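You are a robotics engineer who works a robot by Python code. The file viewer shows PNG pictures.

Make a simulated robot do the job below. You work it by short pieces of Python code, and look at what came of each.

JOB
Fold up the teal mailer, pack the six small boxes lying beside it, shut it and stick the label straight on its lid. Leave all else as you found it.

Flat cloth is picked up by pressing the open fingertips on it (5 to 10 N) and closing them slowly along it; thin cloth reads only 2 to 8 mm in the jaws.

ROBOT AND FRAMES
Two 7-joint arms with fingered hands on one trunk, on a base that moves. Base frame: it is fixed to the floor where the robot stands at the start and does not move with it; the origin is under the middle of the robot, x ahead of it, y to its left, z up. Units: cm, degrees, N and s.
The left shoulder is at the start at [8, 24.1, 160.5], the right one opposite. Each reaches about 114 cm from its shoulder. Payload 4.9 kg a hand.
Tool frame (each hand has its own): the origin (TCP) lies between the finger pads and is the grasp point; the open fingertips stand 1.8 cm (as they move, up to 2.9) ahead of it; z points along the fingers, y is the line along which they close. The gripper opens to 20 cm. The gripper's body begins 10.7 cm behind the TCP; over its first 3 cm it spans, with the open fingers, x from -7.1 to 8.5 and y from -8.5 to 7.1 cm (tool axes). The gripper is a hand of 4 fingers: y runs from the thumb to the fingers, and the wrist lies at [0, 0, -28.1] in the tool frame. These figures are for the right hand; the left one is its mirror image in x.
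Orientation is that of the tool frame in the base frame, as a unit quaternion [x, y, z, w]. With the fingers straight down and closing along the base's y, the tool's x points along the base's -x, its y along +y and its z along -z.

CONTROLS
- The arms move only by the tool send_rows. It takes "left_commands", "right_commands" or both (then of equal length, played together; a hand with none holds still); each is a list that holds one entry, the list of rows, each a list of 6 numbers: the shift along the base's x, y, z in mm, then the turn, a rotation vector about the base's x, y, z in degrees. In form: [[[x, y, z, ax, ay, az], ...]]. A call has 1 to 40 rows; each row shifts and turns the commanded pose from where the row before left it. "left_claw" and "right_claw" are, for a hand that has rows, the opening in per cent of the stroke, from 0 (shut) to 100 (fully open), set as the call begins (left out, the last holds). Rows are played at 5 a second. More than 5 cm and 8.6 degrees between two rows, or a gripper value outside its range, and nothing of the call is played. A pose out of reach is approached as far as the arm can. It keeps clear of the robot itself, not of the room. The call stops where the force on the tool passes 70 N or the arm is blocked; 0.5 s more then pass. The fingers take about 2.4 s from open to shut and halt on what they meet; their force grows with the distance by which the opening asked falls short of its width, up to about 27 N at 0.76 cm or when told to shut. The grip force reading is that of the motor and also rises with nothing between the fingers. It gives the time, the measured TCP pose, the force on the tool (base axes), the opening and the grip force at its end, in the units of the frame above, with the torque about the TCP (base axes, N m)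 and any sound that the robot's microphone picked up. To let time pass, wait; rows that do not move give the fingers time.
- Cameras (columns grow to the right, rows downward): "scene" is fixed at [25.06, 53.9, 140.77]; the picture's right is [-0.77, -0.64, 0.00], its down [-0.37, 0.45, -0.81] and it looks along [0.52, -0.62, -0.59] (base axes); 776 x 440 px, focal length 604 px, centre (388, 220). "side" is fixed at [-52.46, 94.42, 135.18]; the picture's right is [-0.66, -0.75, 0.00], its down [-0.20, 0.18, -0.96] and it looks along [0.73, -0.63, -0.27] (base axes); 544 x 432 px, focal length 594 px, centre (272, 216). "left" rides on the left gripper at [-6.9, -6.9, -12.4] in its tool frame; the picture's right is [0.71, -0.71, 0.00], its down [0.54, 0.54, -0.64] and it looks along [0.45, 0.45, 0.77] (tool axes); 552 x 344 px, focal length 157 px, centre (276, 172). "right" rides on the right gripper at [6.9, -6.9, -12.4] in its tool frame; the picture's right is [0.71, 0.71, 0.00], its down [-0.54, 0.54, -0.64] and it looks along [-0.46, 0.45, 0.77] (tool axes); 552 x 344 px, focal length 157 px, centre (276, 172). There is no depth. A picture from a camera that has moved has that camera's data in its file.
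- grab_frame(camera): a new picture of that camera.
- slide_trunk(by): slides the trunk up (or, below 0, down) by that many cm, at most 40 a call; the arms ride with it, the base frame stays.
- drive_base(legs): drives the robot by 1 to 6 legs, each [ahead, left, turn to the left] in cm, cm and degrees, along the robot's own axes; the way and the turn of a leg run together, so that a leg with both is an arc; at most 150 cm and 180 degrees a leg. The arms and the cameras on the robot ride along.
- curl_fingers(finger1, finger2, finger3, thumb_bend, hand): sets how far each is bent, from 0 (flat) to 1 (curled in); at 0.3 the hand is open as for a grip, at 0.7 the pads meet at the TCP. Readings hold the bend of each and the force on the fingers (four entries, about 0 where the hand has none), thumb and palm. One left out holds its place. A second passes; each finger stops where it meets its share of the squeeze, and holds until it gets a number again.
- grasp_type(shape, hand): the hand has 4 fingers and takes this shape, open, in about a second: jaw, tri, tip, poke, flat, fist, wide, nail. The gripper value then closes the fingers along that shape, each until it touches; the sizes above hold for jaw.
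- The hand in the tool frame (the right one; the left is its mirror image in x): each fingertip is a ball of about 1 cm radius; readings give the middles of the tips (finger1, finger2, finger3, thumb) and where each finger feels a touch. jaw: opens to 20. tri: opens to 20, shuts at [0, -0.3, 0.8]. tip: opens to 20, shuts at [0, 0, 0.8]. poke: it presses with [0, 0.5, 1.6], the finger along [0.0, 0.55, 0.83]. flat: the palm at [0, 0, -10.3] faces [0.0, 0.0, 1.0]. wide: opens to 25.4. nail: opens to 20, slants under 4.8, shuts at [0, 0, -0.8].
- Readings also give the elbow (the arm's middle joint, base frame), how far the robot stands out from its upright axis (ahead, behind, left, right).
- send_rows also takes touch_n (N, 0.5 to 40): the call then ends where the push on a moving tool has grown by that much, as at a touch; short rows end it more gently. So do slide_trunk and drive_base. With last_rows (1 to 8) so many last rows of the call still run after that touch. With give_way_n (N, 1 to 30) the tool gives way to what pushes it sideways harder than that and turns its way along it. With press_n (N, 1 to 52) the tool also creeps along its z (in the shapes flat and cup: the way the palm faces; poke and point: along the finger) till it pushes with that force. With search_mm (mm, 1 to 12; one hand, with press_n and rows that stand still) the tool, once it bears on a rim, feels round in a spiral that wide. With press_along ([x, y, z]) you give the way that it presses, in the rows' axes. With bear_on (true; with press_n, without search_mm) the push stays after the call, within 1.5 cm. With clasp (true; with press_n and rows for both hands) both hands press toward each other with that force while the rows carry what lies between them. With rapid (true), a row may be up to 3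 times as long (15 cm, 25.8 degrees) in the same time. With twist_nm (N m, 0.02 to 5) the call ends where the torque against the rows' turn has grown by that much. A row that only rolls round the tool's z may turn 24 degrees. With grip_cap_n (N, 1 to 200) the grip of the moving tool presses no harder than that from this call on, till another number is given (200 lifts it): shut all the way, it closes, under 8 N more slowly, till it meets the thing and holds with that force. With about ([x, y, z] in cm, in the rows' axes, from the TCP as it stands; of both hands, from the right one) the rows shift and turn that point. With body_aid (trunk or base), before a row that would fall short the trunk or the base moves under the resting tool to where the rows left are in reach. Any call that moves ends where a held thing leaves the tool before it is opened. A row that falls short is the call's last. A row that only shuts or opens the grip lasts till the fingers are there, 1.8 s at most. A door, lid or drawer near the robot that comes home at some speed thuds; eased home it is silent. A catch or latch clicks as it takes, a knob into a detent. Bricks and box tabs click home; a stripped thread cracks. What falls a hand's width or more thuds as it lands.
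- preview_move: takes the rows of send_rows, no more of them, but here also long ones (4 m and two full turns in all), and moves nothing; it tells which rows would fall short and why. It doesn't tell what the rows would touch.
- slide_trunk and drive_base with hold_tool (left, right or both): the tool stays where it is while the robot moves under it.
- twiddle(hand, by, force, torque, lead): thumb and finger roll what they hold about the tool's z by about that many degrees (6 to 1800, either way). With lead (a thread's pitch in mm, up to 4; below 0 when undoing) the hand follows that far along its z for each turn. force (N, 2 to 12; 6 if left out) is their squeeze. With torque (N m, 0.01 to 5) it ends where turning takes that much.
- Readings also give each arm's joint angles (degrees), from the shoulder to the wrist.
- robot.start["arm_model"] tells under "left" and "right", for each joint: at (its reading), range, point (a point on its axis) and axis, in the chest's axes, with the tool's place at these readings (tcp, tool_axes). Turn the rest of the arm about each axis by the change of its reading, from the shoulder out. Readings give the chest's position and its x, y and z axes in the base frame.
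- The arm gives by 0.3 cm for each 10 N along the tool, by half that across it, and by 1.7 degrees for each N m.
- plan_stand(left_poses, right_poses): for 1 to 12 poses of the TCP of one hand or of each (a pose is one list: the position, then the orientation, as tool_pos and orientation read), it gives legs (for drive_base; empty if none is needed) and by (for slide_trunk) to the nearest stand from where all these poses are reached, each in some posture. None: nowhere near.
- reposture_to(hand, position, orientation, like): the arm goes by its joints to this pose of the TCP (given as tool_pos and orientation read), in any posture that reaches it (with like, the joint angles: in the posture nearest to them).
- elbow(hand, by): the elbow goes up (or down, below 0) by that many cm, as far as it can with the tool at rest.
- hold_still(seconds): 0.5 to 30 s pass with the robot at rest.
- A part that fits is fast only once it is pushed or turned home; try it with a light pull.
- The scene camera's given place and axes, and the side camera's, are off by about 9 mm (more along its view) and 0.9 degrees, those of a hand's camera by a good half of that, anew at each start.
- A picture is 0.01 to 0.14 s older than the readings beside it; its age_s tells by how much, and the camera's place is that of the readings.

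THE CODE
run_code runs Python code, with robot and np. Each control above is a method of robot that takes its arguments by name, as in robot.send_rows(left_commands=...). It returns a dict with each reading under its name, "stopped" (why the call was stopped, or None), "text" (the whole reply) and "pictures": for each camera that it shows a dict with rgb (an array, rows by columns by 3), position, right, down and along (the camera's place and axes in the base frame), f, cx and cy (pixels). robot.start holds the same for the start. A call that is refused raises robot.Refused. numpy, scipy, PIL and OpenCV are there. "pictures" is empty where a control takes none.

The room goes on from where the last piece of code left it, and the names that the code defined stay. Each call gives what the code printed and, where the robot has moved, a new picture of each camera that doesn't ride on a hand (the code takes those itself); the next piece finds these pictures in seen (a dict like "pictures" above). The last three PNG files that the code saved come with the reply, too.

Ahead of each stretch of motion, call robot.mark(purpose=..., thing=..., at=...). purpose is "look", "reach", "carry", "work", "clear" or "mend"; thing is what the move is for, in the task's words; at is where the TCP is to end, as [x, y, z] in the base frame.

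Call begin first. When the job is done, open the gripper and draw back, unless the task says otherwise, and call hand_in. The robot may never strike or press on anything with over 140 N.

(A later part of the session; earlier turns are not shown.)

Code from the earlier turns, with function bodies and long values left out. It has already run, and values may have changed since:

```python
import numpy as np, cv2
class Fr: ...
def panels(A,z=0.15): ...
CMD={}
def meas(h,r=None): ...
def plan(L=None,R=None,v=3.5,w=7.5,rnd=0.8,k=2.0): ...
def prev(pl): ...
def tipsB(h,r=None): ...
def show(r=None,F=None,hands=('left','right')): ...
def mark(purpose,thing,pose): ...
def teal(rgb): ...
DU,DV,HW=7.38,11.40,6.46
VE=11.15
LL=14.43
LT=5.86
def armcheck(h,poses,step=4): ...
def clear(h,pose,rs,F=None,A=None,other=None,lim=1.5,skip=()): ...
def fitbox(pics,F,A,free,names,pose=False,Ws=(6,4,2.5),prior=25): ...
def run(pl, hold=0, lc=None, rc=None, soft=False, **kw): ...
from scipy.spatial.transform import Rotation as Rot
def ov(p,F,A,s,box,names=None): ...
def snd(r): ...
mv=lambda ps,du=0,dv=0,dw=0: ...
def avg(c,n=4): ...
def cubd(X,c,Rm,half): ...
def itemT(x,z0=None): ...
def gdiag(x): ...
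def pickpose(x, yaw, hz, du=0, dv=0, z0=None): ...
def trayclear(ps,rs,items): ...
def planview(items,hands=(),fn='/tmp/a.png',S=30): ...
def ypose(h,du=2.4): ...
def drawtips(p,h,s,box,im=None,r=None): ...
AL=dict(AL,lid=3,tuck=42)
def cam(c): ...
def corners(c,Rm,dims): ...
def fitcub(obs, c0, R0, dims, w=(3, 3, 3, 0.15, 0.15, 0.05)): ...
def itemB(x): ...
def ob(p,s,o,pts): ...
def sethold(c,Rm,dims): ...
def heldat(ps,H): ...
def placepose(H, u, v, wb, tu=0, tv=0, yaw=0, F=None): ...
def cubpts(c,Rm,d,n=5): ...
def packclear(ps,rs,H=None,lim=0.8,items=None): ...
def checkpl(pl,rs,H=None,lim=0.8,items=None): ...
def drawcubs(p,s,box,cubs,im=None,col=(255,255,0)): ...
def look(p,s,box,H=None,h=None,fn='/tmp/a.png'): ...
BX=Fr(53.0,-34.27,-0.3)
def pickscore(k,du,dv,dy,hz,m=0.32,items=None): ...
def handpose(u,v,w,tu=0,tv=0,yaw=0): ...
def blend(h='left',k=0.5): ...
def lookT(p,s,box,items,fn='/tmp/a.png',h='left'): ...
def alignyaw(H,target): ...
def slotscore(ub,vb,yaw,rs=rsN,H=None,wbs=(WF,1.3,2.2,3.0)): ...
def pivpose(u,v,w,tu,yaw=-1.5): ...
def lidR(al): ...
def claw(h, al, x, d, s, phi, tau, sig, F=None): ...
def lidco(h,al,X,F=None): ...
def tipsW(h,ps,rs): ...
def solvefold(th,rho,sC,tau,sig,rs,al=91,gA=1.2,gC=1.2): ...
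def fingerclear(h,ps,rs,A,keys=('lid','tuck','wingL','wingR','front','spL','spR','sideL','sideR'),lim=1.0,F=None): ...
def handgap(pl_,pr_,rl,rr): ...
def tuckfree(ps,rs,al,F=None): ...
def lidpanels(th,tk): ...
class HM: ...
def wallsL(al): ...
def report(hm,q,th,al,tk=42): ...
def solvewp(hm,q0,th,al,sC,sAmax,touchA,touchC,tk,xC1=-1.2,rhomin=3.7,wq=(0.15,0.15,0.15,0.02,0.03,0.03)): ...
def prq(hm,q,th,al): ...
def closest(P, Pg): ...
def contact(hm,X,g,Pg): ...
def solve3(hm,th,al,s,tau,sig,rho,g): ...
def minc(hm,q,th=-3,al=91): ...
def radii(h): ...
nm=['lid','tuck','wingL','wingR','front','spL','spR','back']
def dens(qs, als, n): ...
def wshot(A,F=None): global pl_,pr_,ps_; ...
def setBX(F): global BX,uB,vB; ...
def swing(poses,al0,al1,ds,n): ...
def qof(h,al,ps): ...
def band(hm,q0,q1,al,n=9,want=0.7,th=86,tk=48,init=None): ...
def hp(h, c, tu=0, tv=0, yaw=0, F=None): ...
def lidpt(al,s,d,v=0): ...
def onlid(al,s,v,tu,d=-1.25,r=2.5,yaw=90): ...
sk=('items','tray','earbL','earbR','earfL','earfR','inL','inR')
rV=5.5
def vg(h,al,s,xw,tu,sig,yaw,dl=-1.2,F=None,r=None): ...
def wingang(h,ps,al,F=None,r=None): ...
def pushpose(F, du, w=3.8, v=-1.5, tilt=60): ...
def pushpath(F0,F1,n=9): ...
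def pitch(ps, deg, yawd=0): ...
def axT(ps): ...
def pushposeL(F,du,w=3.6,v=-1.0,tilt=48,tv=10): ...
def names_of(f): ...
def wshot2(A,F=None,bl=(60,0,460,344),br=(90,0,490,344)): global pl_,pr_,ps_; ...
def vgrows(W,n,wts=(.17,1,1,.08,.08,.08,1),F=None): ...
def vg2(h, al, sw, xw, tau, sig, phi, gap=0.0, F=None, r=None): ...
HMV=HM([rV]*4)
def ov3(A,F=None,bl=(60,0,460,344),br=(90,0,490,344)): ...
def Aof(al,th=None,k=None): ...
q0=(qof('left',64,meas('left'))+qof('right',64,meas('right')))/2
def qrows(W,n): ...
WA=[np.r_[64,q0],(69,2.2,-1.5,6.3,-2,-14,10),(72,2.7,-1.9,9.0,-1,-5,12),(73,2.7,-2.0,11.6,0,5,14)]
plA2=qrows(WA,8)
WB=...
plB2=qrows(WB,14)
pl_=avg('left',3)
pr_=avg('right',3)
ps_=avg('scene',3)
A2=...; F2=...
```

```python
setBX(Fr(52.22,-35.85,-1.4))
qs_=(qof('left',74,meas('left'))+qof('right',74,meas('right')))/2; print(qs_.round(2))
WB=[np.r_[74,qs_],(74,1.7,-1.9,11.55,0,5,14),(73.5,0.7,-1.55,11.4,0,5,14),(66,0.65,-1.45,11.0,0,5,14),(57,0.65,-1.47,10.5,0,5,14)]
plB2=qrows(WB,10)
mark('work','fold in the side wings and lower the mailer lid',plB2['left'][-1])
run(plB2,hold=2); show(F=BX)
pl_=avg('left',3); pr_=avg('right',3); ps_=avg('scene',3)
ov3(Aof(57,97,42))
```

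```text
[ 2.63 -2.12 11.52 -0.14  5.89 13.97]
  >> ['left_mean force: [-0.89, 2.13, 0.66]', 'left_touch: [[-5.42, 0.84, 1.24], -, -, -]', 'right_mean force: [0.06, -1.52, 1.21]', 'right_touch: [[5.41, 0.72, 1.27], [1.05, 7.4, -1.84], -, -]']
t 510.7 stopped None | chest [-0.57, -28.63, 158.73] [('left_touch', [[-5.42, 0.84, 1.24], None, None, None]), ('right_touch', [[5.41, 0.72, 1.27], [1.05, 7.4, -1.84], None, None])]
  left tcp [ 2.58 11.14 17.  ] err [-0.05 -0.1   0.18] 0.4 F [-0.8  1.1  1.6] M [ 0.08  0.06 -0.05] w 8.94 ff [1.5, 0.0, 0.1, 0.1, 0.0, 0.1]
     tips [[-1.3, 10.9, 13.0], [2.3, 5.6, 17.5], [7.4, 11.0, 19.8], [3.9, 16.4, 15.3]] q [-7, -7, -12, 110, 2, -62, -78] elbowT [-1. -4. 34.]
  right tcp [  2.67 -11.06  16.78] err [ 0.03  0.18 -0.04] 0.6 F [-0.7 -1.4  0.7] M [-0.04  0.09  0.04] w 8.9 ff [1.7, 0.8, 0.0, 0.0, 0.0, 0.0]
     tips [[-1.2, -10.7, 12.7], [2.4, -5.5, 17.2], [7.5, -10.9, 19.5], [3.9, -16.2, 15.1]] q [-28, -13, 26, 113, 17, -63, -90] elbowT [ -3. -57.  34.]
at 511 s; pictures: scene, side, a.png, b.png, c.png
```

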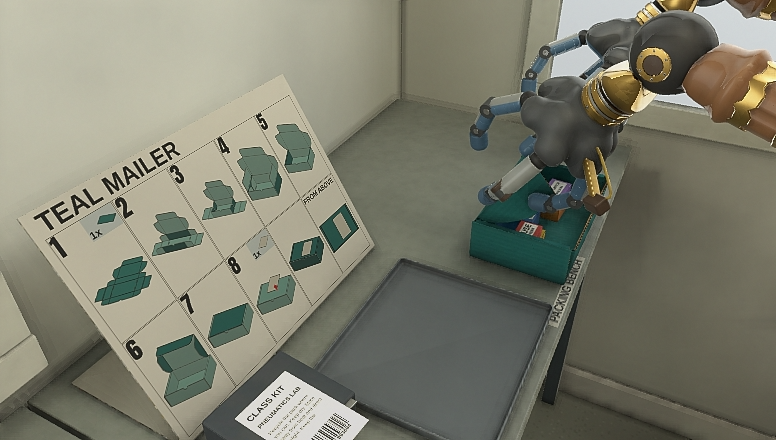

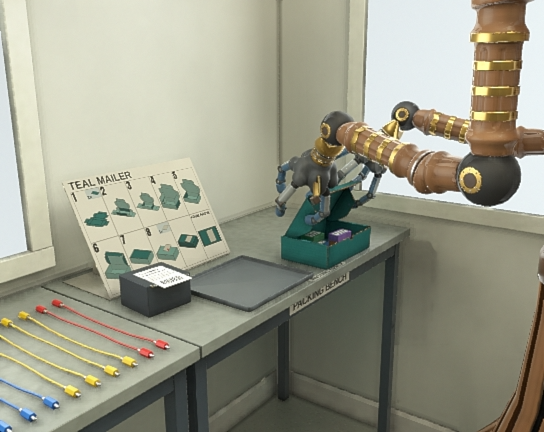

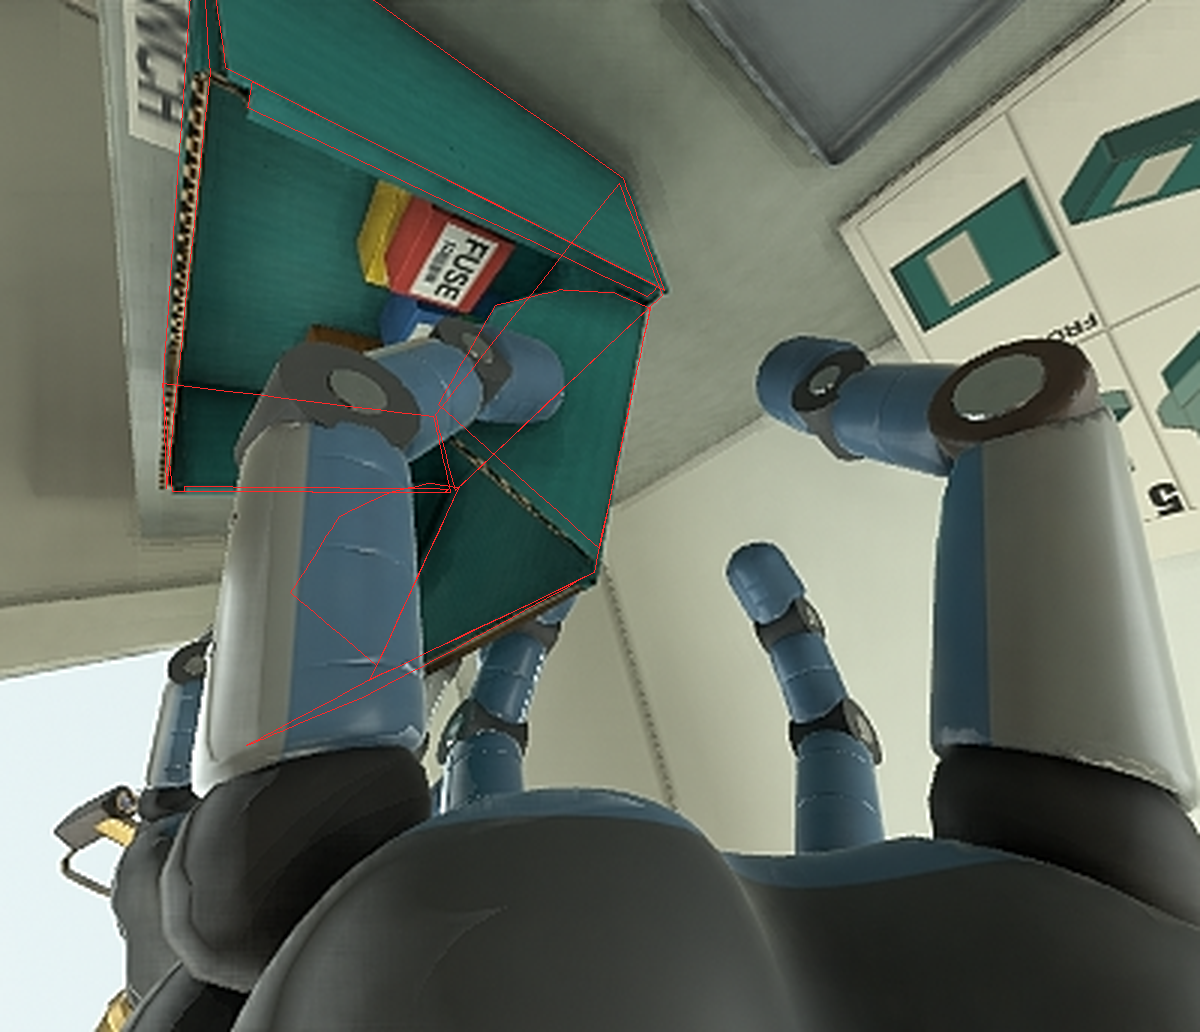

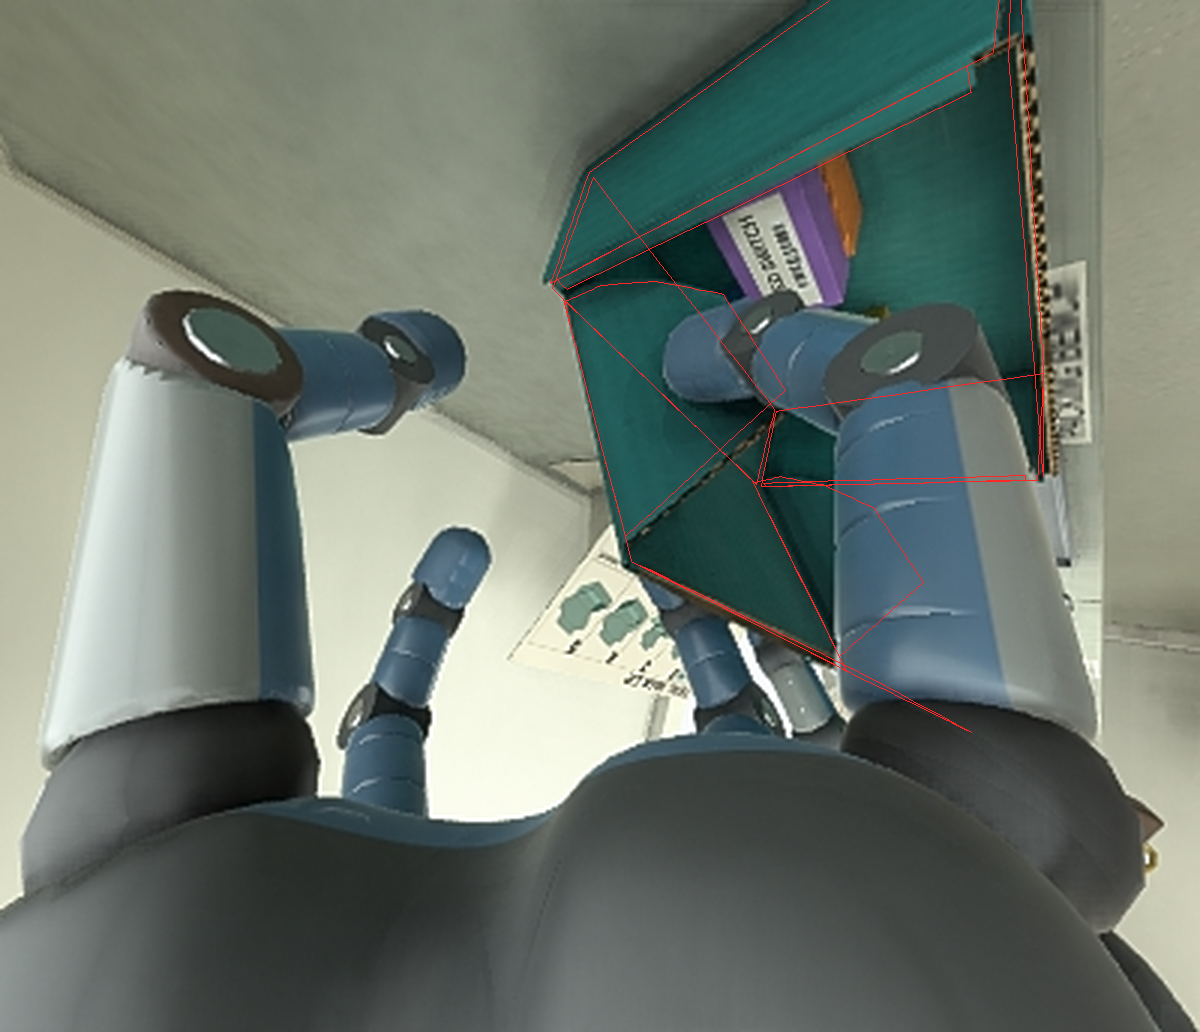

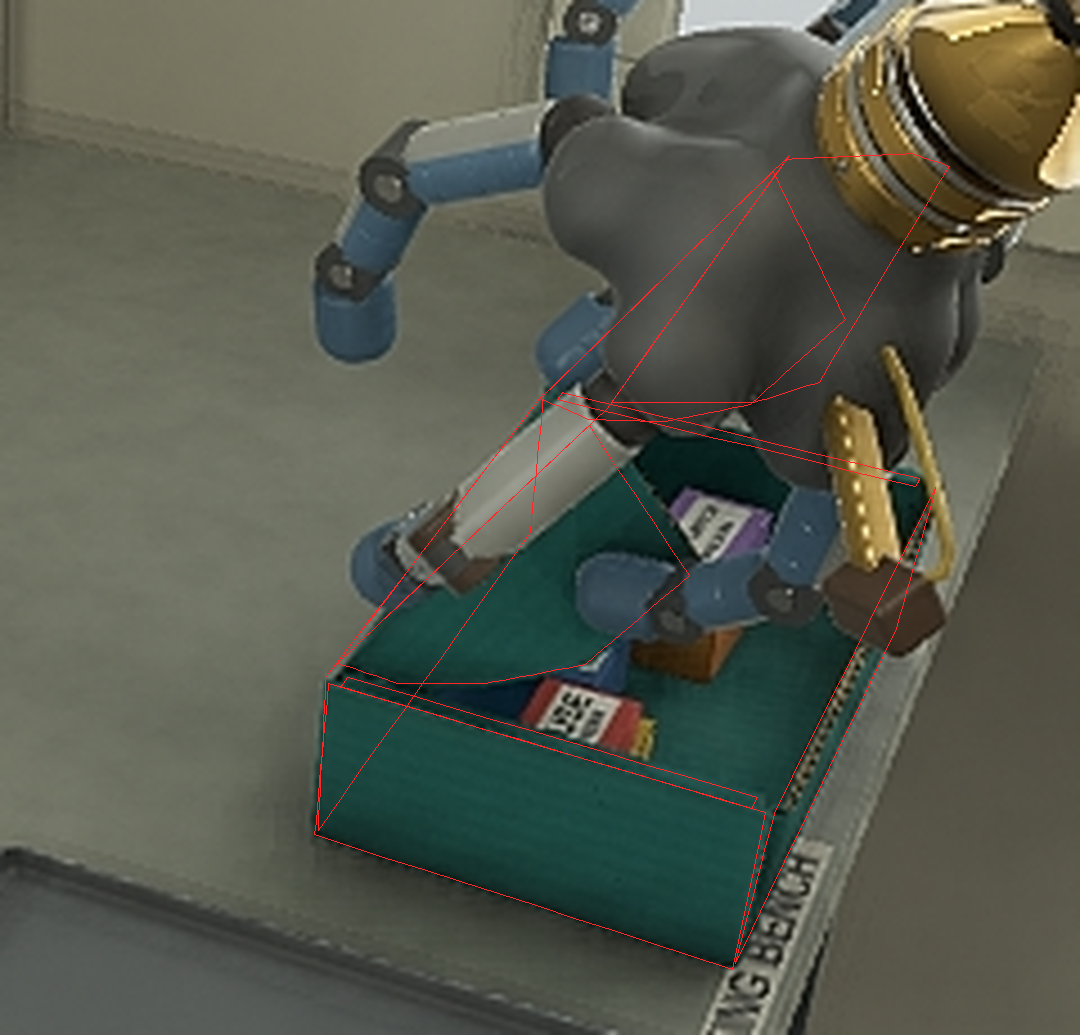

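```python
WC=[(57,0.65,-1.47,10.5,0,5,14),(49,0.65,-1.47,10.1,0,4.5,14),(40,0.8,-1.45,9.6,0,3,14)]
plC2=qrows(WC,7)
print(clear('right',plC2['right'][-1],[rV]*4,BX,Aof(40,95,42),other=(plC2['left'][-1],[rV]*4),lim=3,skip=sk))
run(plC2,hold=2); show(F=BX)
pl_=avg('left',3); pr_=avg('right',3); ps_=avg('scene',3)
ov3(Aof(40,95,42))
```

```text
{'lid': (-0.0, 'f2mid'), 'tuck': (0.0, 'f2mid'), 'wingR': (0.0, 'f1tip'), 'front': (2.6, 'f1mid'), 'sideR': (1.7, 'f1dist'), 'spR': (1.7, 'f1dist')}
  >> ['left_mean force: [-0.34, 1.63, 0.2]', 'left_touch: [[-5.48, 0.78, 1.34], -, -, -]', 'right_mean force: [0.5, -1.23, 1.6]', 'right_touch: [[5.39, 0.74, 0.95], [1.02, 7.6, -2.47], -, -]']
t 513.6 stopped None | chest [-0.64, -28.64, 158.81] [('left_touch', [[-5.48, 0.78, 1.34], None, None, None]), ('right_touch', [[5.39, 0.74, 0.95], [1.02, 7.6, -2.47], None, None])]
  left tcp [ 0.66 11.26 14.33] err [ 0.1  -0.13 -0.02] 0.5 F [-0.5  1.6  0.9] M [ 0.09  0.08 -0.03] w 8.94 ff [1.9, 0.0, 0.0, 0.0, 0.0, 0.0]
     tips [[-2.1, 11.1, 9.4], [0.3, 5.8, 14.7], [4.6, 11.1, 18.3], [2.4, 16.5, 13.0]] q [-8, -16, -12, 106, -3, -36, -79] elbowT [-7. -3. 35.]
  right tcp [  0.51 -11.47  14.4 ] err [-0.05 -0.08  0.05] 0.3 F [ 0.8 -1.1  1.7] M [0.01 0.08 0.01] w 8.92 ff [1.4, 1.1, 0.1, 0.0, 0.1, 0.0]
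     tips [[-2.3, -11.3, 9.5], [0.1, -6.0, 14.8], [4.5, -11.3, 18.3], [2.1, -16.6, 13.1]] q [-30, -23, 21, 110, 16, -35, -89] elbowT [-10. -60.  36.]
at 514 s; pictures: scene, side, a.png, b.png, c.png
```

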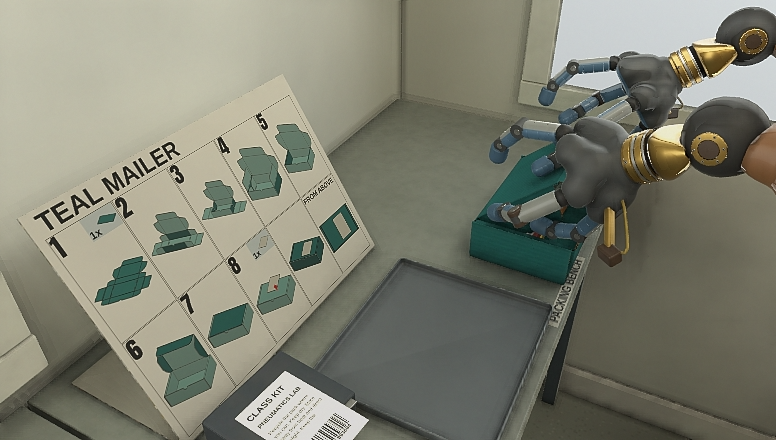

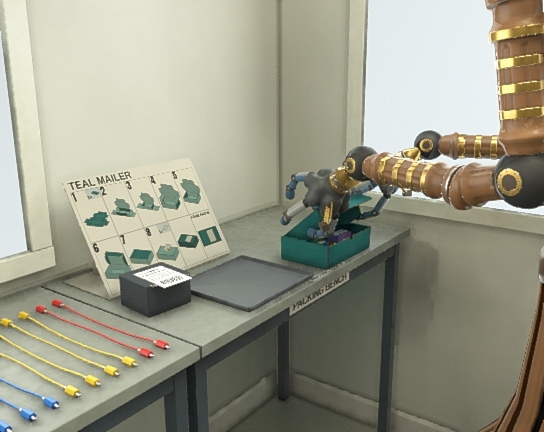

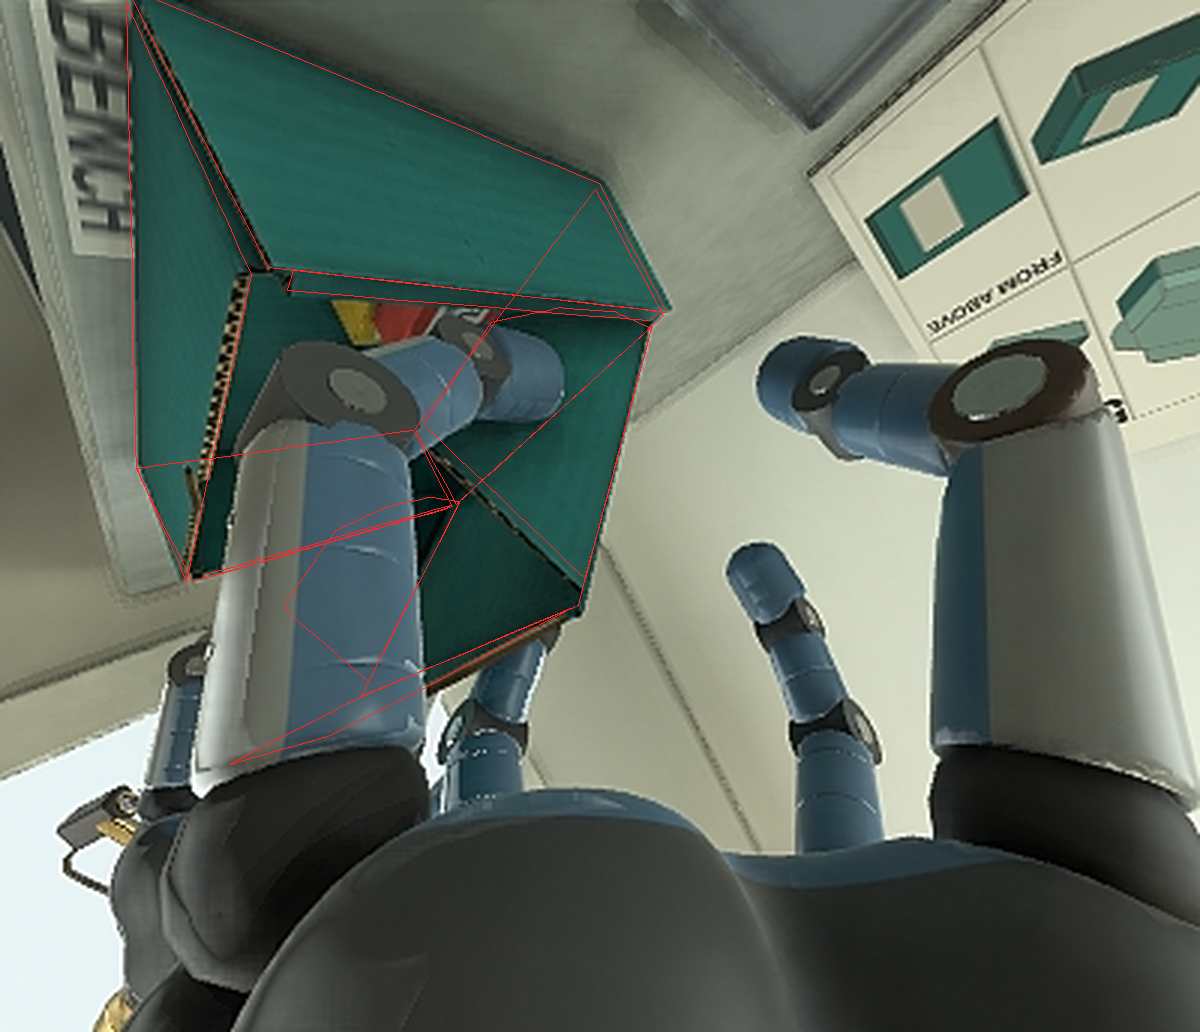

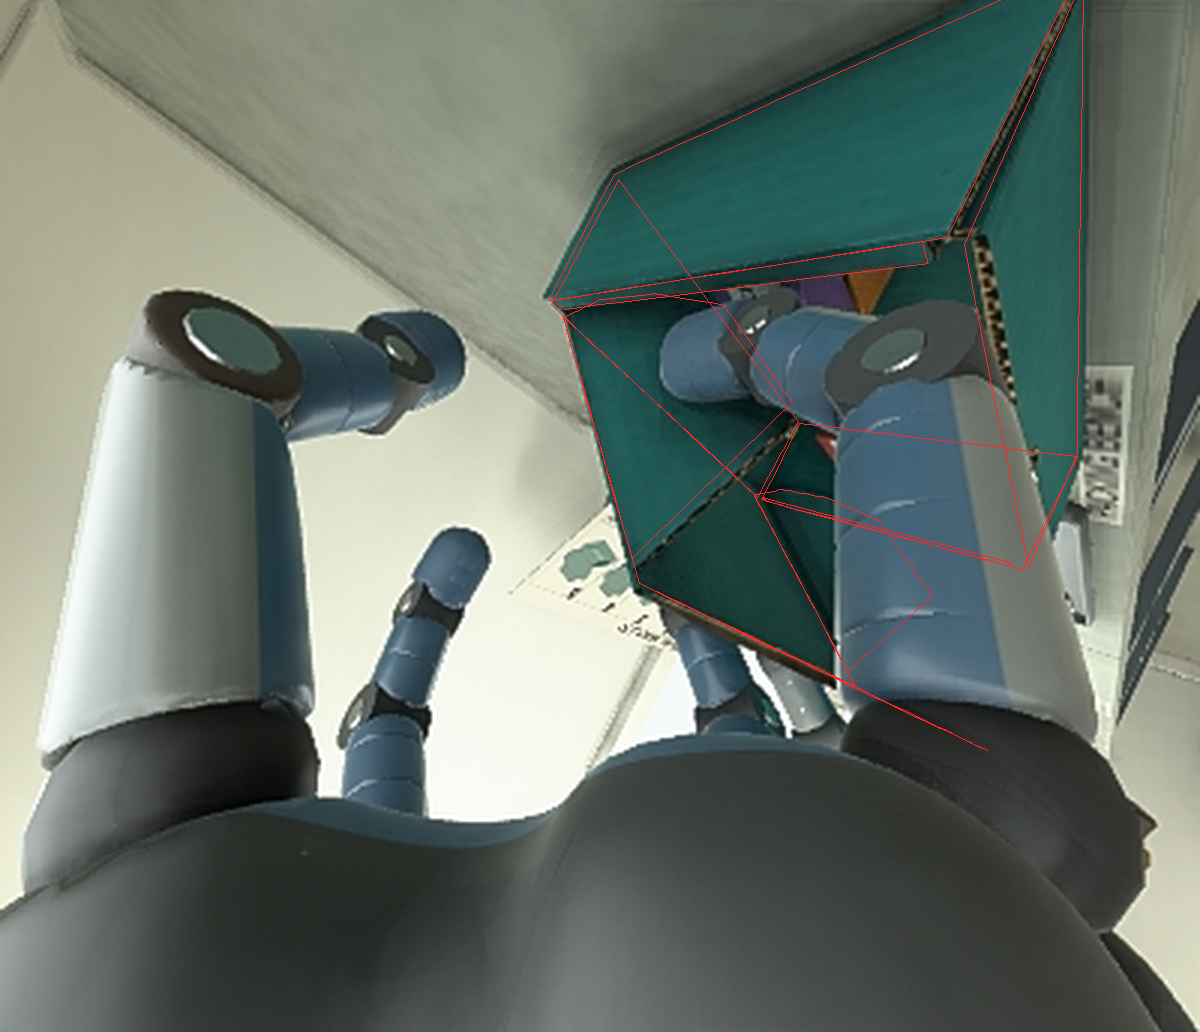

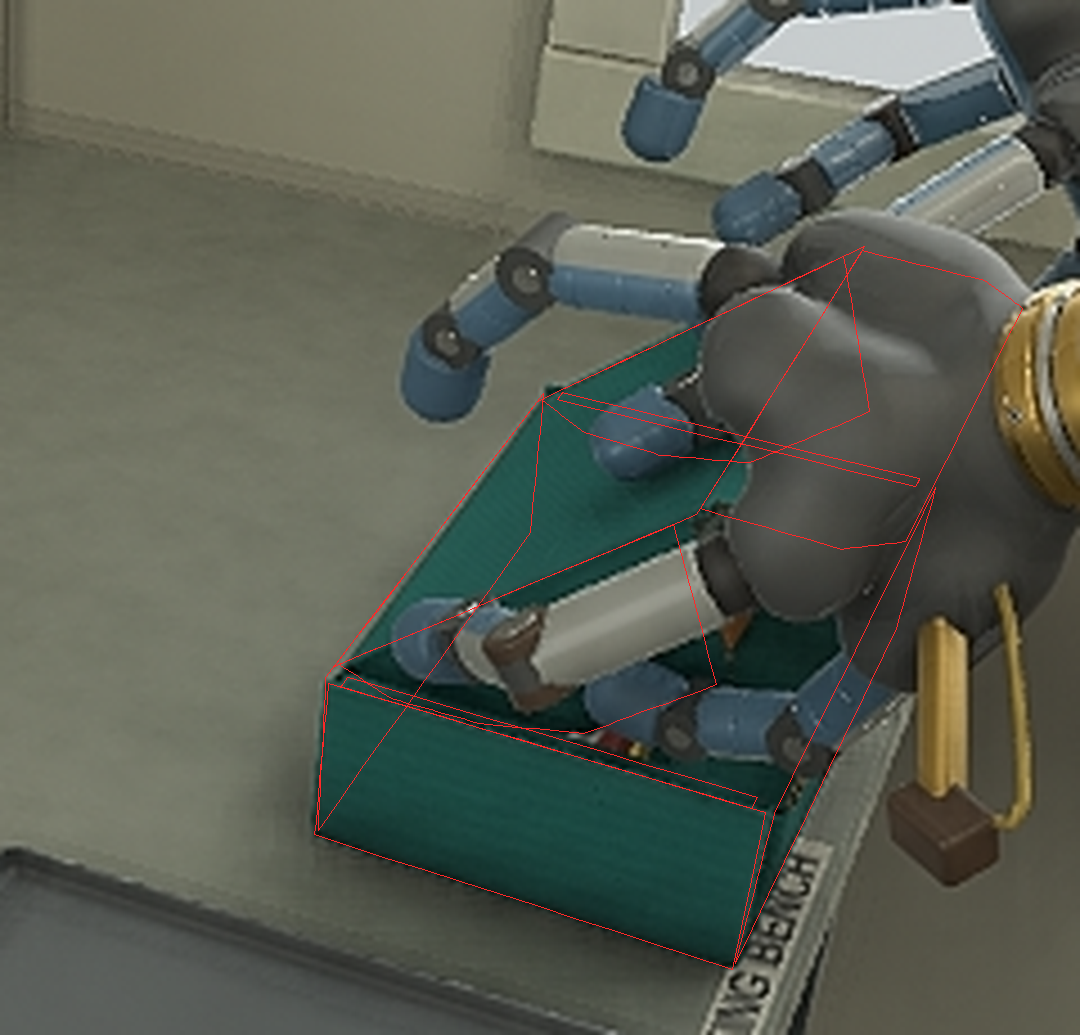

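```python
A_=Aof(40,95,42)
ov(pl_,BX,A_,8,(150,130,290,250),['lid','tuck','wingL']).save('/tmp/a.png')
ov(pr_,BX,A_,8,(270,125,410,245),['lid','tuck','wingR']).save('/tmp/b.png')
pd_=avg('side',4)
ov(pd_,BX,A_,10,(275,165,395,275),['lid','tuck','wingR','front','spR','spL']).save('/tmp/c.png')
print(LL,LT,HW,T,VE,panels(A_)['front'].round(2))
```

```text
Traceback (most recent call last):
  File "code277", line 6, in <module>
    print(LL,LT,HW,T,VE,panels(A_)['front'].round(2))
                   ^
NameError: name 'T' is not defined
at 514 s; pictures: a.png, b.png, c.png
```

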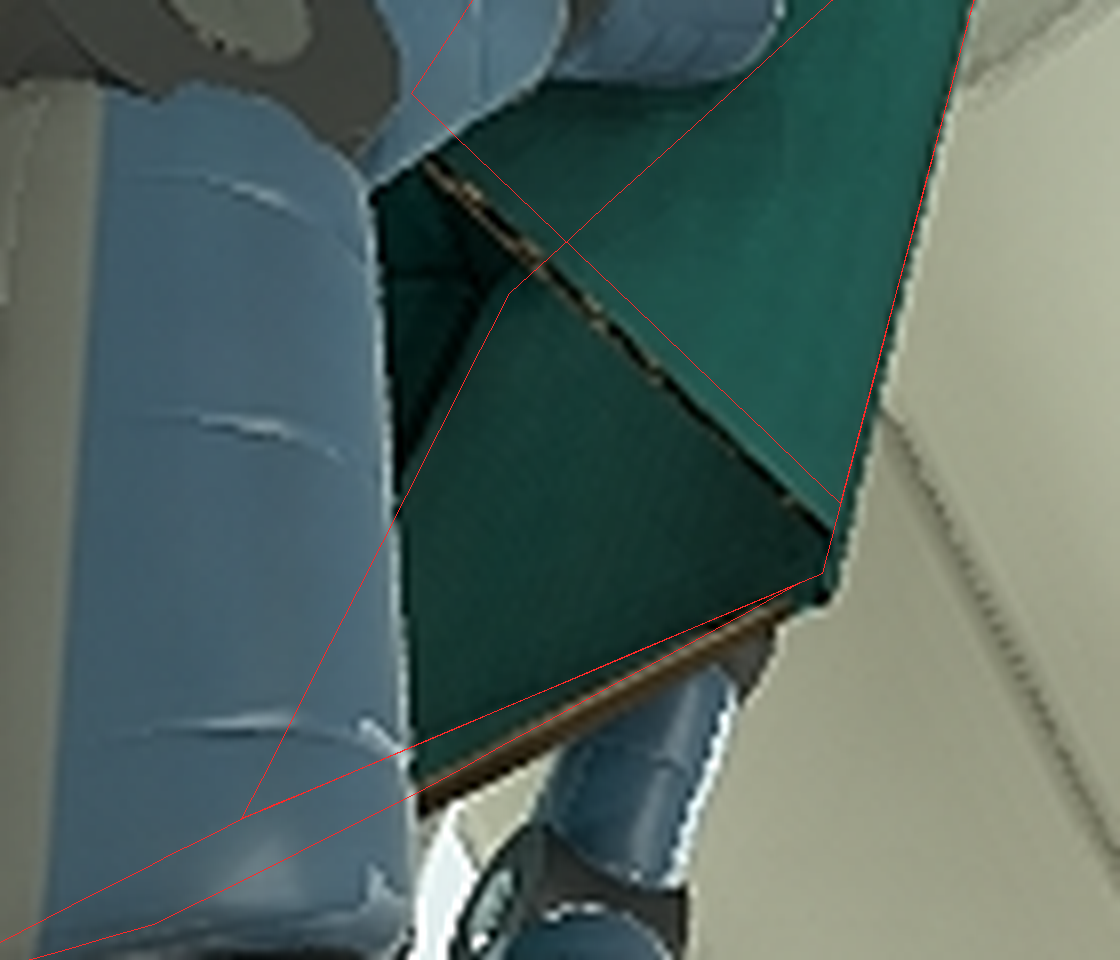

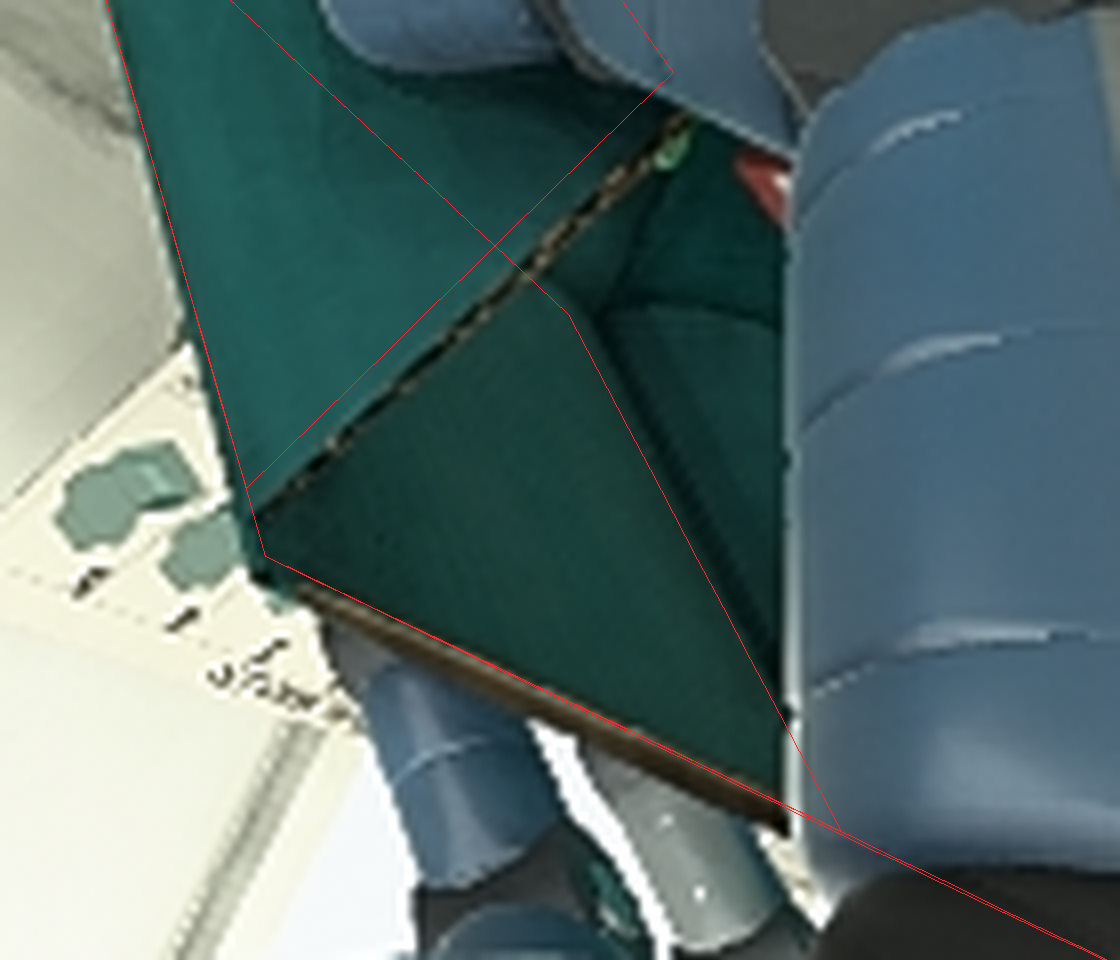

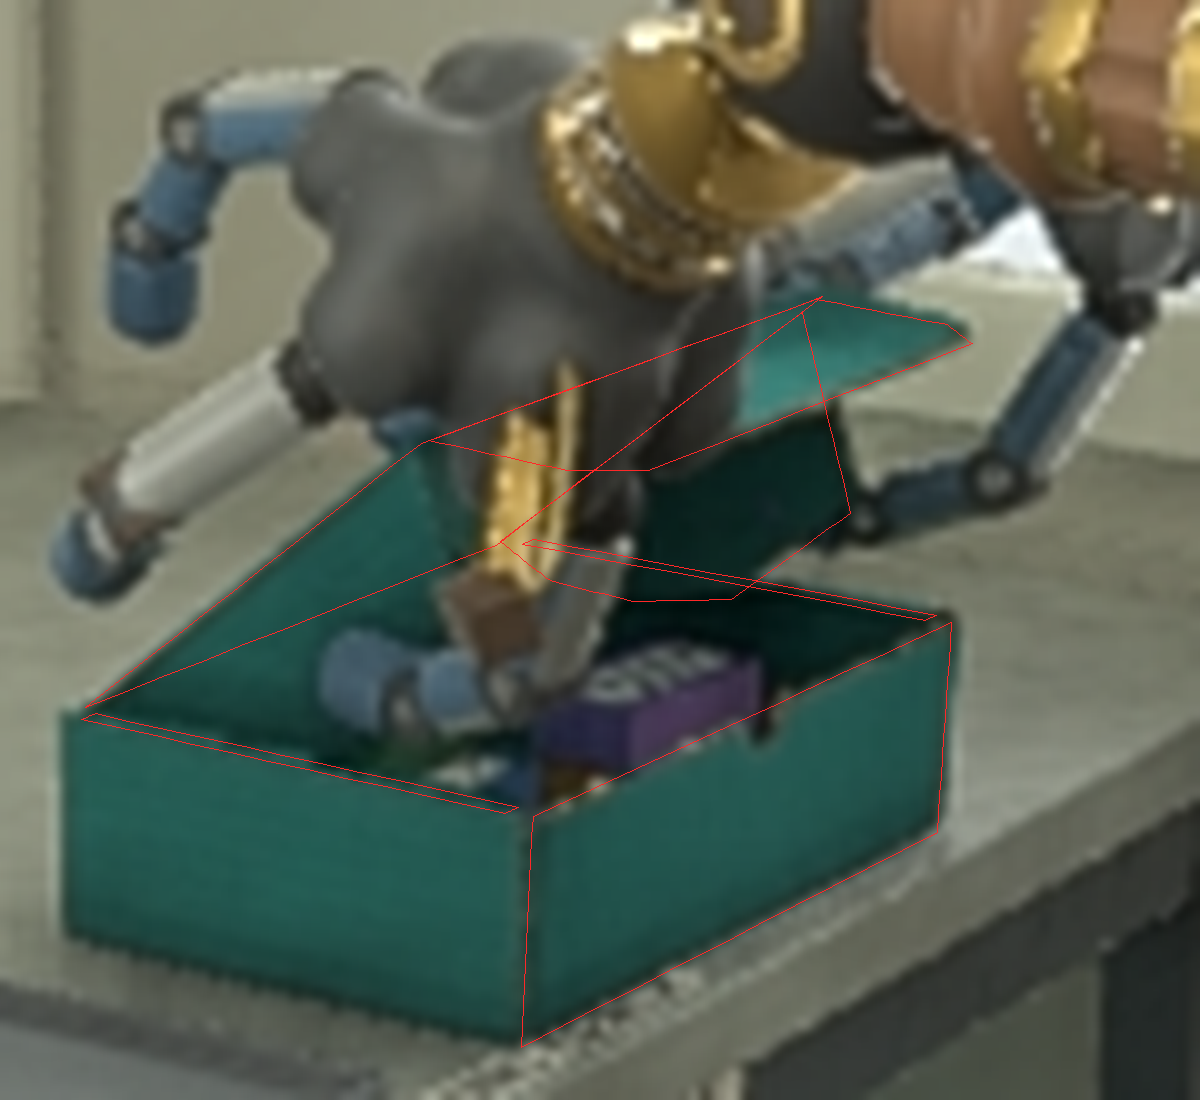

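```python
HG=np.array([7.4,0,6.65]); LL=14.5
def Aof(al,th=None,k=None): 
    A=dict(AL,back=90,lid=90-al)
    if th is not None: A.update(wingL=th,wingR=th)
    if k is not None: A['tuck']=k
    return A
aN=40.7
for h in ('left','right'): print(h,qof(h,aN,CMD[h]).round(2),lidco(h,aN,tipsB(h))[:2].round(2).tolist(), fingerclear(h,meas(h),[rV]*4,Aof(aN,95,42),lim=0.5))
rT=4.5
def tuckpose(al,k,l=4.4,gap=0,v=-3.5,tilt=42,F=None):
    E=lidpt(al,LL,0); be=np.radians(al-k); t=np.array([-np.cos(be),0,np.sin(be)]); n=np.array([np.sin(be),0,np.cos(be)])
    return farpair(E+l*t+(1.2+gap)*n+[0,v,0],tilt,F)
def farpair(B,tilt=42,F=None):
    return hp('left',np.array(B)-0.707*rT*np.array([np.cos(np.radians(tilt)),0,np.sin(np.radians(tilt))]),tilt,0,0,F)
# release, both hands
rel={h:[mv(CMD[h],-0.03*i,m*0.42*i,-0.1*i) for i in (1,2,3)] for h,m in (('left',1),('right',-1))}
sv=dict(CMD); CMD.update({h:rel[h][-1] for h in rel})
WR=[(39,10.6,2.0,48,14,46,-1.42),(37.5,9.8,2.0,40,11,48,-1.2),(35.5,8.6,2.0,28,8,51,-1.15),(33.5,7.3,2.0,16,6,53,-1.15),(32.5,6.6,2.0,8,5,55,-1.15)]
print(BX.inv(vg('right',*WR[0])[0]).round(2),BX.inv(CMD['right'][0]).round(2),Rot.from_matrix(vg('right',*WR[0])[1]@CMD['right'][1].T).as_rotvec(degrees=True).round(1))
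rr=vgrows(WR,11)['right']
T0=tuckpose(32.5,42,4.4,1.6)
wayL=[mv(CMD['left'],-0.5,1.2,2.2),hp('left',[-7,13.5,18],50,11,-38),hp('left',[-12.3,8,17.3],45,5,-18),hp('left',[-12.3,0,16.2],42,0,-3),T0]
ll=plan(L=wayL,v=2.2,w=6)['left']; CMD.update(sv)
n=max(len(ll),len(rr)); print(len(ll),len(rr))
plD={'left':rel['left']+ll+[ll[-1]]*(n-len(ll)),'right':rel['right']+rr+[rr[-1]]*(n-len(rr))}
als=np.r_[np.linspace(40.3,39.5,3),np.linspace(39,32.5,11),[32.5]*10]
for i in range(len(plD['left'])):
    A=Aof(als[i],88,42)
    print(i,clear('left',plD['left'][i],[rV]*4,BX,A,other=(plD['right'][i],[rV]*4),lim=1.5,skip=sk),'|',clear('right',plD['right'][i],[rV]*4,BX,A,lim=1.0,skip=sk))
```

```text
left [ 0.8  -1.43  9.43 -0.09  3.7  14.01] [[0.66, 4.06, 8.99], [-4.62, -1.49, 10.68]] {'lid-f2mid': -0.09, 'tuck-f2mid': -0.09, 'wingL-f1tip': -0.15}
right [ 0.8  -1.43  9.43 -0.09  3.7  14.01] [[0.87, 4.15, 9.19], [-4.38, -1.43, 10.85]] {'lid-f2mid': -0.06, 'tuck-f2mid': -0.05, 'wingR-f1tip': 0.04}
[ -0.47 -13.43  13.68] [  0.47 -12.65  14.05] [ 2.8  6.6 -9.3]
16 11
0 {'lid': (-0.1, 'f2mid'), 'tuck': (-0.1, 'f2mid'), 'wingL': (-0.1, 'f1tip')} | {'lid': (-0.1, 'f2mid'), 'tuck': (-0.1, 'f2mid'), 'wingR': (-0.1, 'f1tip')}
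1 {'lid': (-0.1, 'f2mid'), 'tuck': (-0.1, 'f2mid'), 'wingL': (0.4, 'f1tip')} | {'lid': (-0.1, 'f2mid'), 'tuck': (-0.1, 'f2mid'), 'wingR': (0.4, 'f1tip')}
2 {'lid': (-0.1, 'f2mid'), 'tuck': (-0.1, 'f2mid'), 'wingL': (0.8, 'f1tip')} | {'lid': (-0.1, 'f2mid'), 'tuck': (-0.1, 'f2mid'), 'wingR': (0.8, 'f1tip')}
3 {'lid': (0.5, 'f2mid'), 'tuck': (0.5, 'f2mid'), 'wingL': (1.2, 'f1tip')} | {'lid': (0.1, 'f2tip'), 'tuck': (0.6, 'f2mid'), 'wingR': (0.7, 'f1dist')}
4 {'lid': (1.4, 'f2dist'), 'tuck': (1.4, 'f2dist')} | {'lid': (0.0, 'f2tip'), 'tuck': (0.9, 'f2mid'), 'wingR': (0.7, 'f1dist')}
5 {} | {'lid': (-0.0, 'f2tip'), 'wingR': (0.7, 'f1tip')}
6 {} | {'lid': (-0.0, 'f2tip'), 'wingR': (0.7, 'f1tip')}
7 {} | {'lid': (-0.0, 'f2tip'), 'wingR': (0.8, 'f1tip')}
8 {'tuck': (1.5, 'f1tip')} | {'lid': (-0.0, 'f2tip'), 'wingR': (0.8, 'f1tip')}
9 {'tuck': (1.2, 'f1tip')} | {'lid': (0.0, 'f2tip'), 'wingR': (0.8, 'f1tip')}
10 {} | {'lid': (0.0, 'f2tip'), 'wingR': (0.8, 'f1tip')}
11 {} | {'lid': (0.0, 'f2tip'), 'wingR': (0.8, 'f1tip')}
12 {} | {'lid': (0.0, 'f2tip'), 'wingR': (0.8, 'f1tip')}
13 {} | {'lid': (0.1, 'f2tip'), 'wingR': (0.8, 'f1tip')}
14 {} | {'lid': (0.1, 'f2tip'), 'wingR': (0.8, 'f1tip')}
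15 {} | {'lid': (0.1, 'f2tip'), 'wingR': (0.8, 'f1tip')}
16 {} | {'lid': (0.1, 'f2tip'), 'wingR': (0.8, 'f1tip')}
17 {} | {'lid': (0.1, 'f2tip'), 'wingR': (0.8, 'f1tip')}
18 {} | {'lid': (0.1, 'f2tip'), 'wingR': (0.8, 'f1tip')}
at 514 s; pictures: none, as the robot has not moved
```

```python
from scipy.spatial.transform import Slerp
def lidfinger(R,al,s,xw=2.0,pen=0.07,F=None):
    F=F or BX; ps=(np.zeros(3),R); Tt=tipsW('right',ps,rV)@F.R; dl=-1.6
    for _ in range(5):
        tgt=lidpt(al,s,dl); c=np.array([tgt[0]-Tt[1][0],-(10.4+xw)-Tt[0][1],tgt[2]-Tt[1][2]]); ps=(F.p(c),R)
        g=min(v for k,v in fingerclear('right',ps,[rV]*4,Aof(al,88,42),keys=('lid','tuck'),lim=9,F=F).items() if '-f2' in k); dl+=g+pen
    return ps
Rend=vg('right',*WR[-1])[1]; sl=Slerp([0,1],Rot.from_matrix([rel['right'][-1][1],Rend]))
print(lidco('right',39.5,tipsW('right',rel['right'][-1],rV))[:2].round(2))
tt=np.linspace(0,1,12)[1:]; tt=0.5*tt+0.5*(3*tt**2-2*tt**3)
rr=[lidfinger(sl(t).as_matrix(),39.5-7*t,10.55-4.0*t,2.05) for t in tt]
CMD.update({h:rel[h][-1] for h in rel})
T0=tuckpose(32.5,42,4.4,2.2)
wayL=[mv(CMD['left'],-0.5,1.2,2.2),hp('left',[-7,13.7,18.3],50,11,-38),hp('left',[-12.6,8,18],45,5,-18),hp('left',[-12.3,0,16.8],42,0,-3),T0]
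ll=plan(L=wayL,v=2.2,w=6)['left']; CMD.update(sv)
n=max(len(ll),len(rr))
plD={'left':rel['left']+ll+[ll[-1]]*(n-len(ll)),'right':rel['right']+rr+[rr[-1]]*(n-len(rr))}
print([BX.inv(p[0]).round(1).tolist() for p in plD['right'][1:7]])
print(min(handgap(a,b,[rV]*4,[rV]*4) for a,b in zip(plD['left'],plD['right'])))
sweep=[tuckpose(32.5,k) for k in (50,70,90,108)]+[farpair([-7.5,-3.5,8.2])]
print([handgap(s_,rr[-1],[rT]*4,[rV]*4) for s_ in sweep])
print(prev({'left':plD['left']+sweep,'right':plD['right']+[rr[-1]]*5}))
```

```text
[[ 2.03  4.16  9.05]
 [-3.28 -1.31 10.61]]
[[0.5, -12.2, 14.1], [0.5, -12.7, 14.0], [0.6, -12.6, 13.8], [0.7, -12.5, 13.5], [0.9, -12.4, 13.2], [1.2, -12.3, 13.0]]
(4.6, 'f2mid', 'body')
[(5.1, 'f2mid', 'f1prox'), (4.8, 'f2mid', 'f1mid'), (4.2, 'f2mid', 'f1mid'), (3.6, 'f2mid', 'f1mid'), (4.0, 'f2mid', 'f1mid')]
preview 24 rows: every row is in reach
left fingertips at the last pose, as now bent (base frame): [[47.4, -33.9, 83.5], [53.1, -32.8, 88.8], [51.7, -25.2, 88.7], [46.0, -26.2, 83.5]]
right fingertips at the last pose, as now bent (base frame): [[58.9, -36.8, 89.9], [62.1, -29.9, 91.0], [69.1, -33.1, 91.4], [65.9, -40.1, 90.4]]
None
at 514 s; pictures: scene, side
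```

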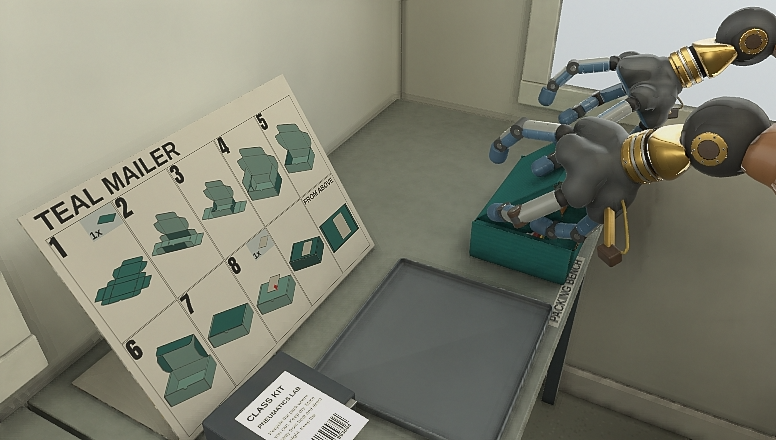

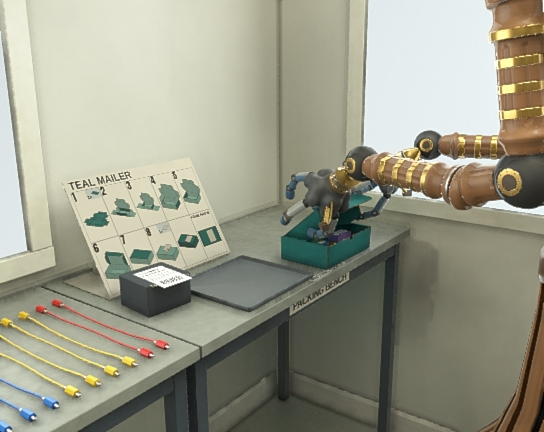

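```python
mark('reach','front flap of the mailer lid',T0)
ps0=avg('scene',1)
run({h:v[:8] for h,v in plD.items()},lc=35)
p1=avg('scene',1)
def corner(p): 
    Tl=teal(p['rgb']); return Tl
# has the mailer's near lower corner stayed where it was?
a_,b_=teal(ps0['rgb'])[250:290,465:570],teal(p1['rgb'])[250:290,465:570]
chg=np.abs(a_-b_).mean()/np.abs(a_-a_.mean()).mean(); print('change',chg)
if chg<0.25: run({h:v[8:] for h,v in plD.items()},hold=1)
show(F=BX)
pl_=avg('left',3); pr_=avg('right',3); ps_=avg('scene',3)
ov3(Aof(32.5,87,42),bl=(76,0,476,344))
```

```text
>> ['right_touch: [-, [0.45, 5.26, 1.7], -, -]']
change 0.05565738586009755
  >> ['right_touch: [-, [0.65, 5.5, 1.99], -, -]']
t 518.7 stopped None | chest [-0.48, -28.73, 158.63] [('right_touch', [None, [0.65, 5.5, 1.99], None, None])]
  left tcp [-12.59  -3.61  15.7 ] err [ 0.04 -0.11  0.17] 0.4 F [-0.1  0.6 -0.8] M [-0.02 -0.03  0.04] w 6.89 ff [0.0, 0.0, 0.1, 0.0, 0.0, 0.0]
     tips [[-14.4, -6.8, 13.0], [-9.7, -6.8, 17.2], [-9.8, -0.4, 17.3], [-14.3, -0.5, 13.0]] q [1, -13, -52, 106, -42, -70, 6] elbowT [-6. -7. 35.]
  right tcp [  3.25 -11.55  11.6 ] err [-0.02  0.09  0.1 ] 0.5 F [0.9 0.3 2.5] M [0.16 0.03 0.  ] w 8.91 ff [0.1, 2.4, 0.0, 0.1, 0.0, 0.0]
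     tips [[-2.1, -12.4, 10.0], [2.4, -6.1, 11.2], [8.7, -10.6, 11.6], [4.3, -16.9, 10.5]] q [-31, 7, 31, 96, 2, -94, -98] elbowT [ 10. -49.  35.]
at 519 s; pictures: scene, side, a.png, b.png, c.png
```

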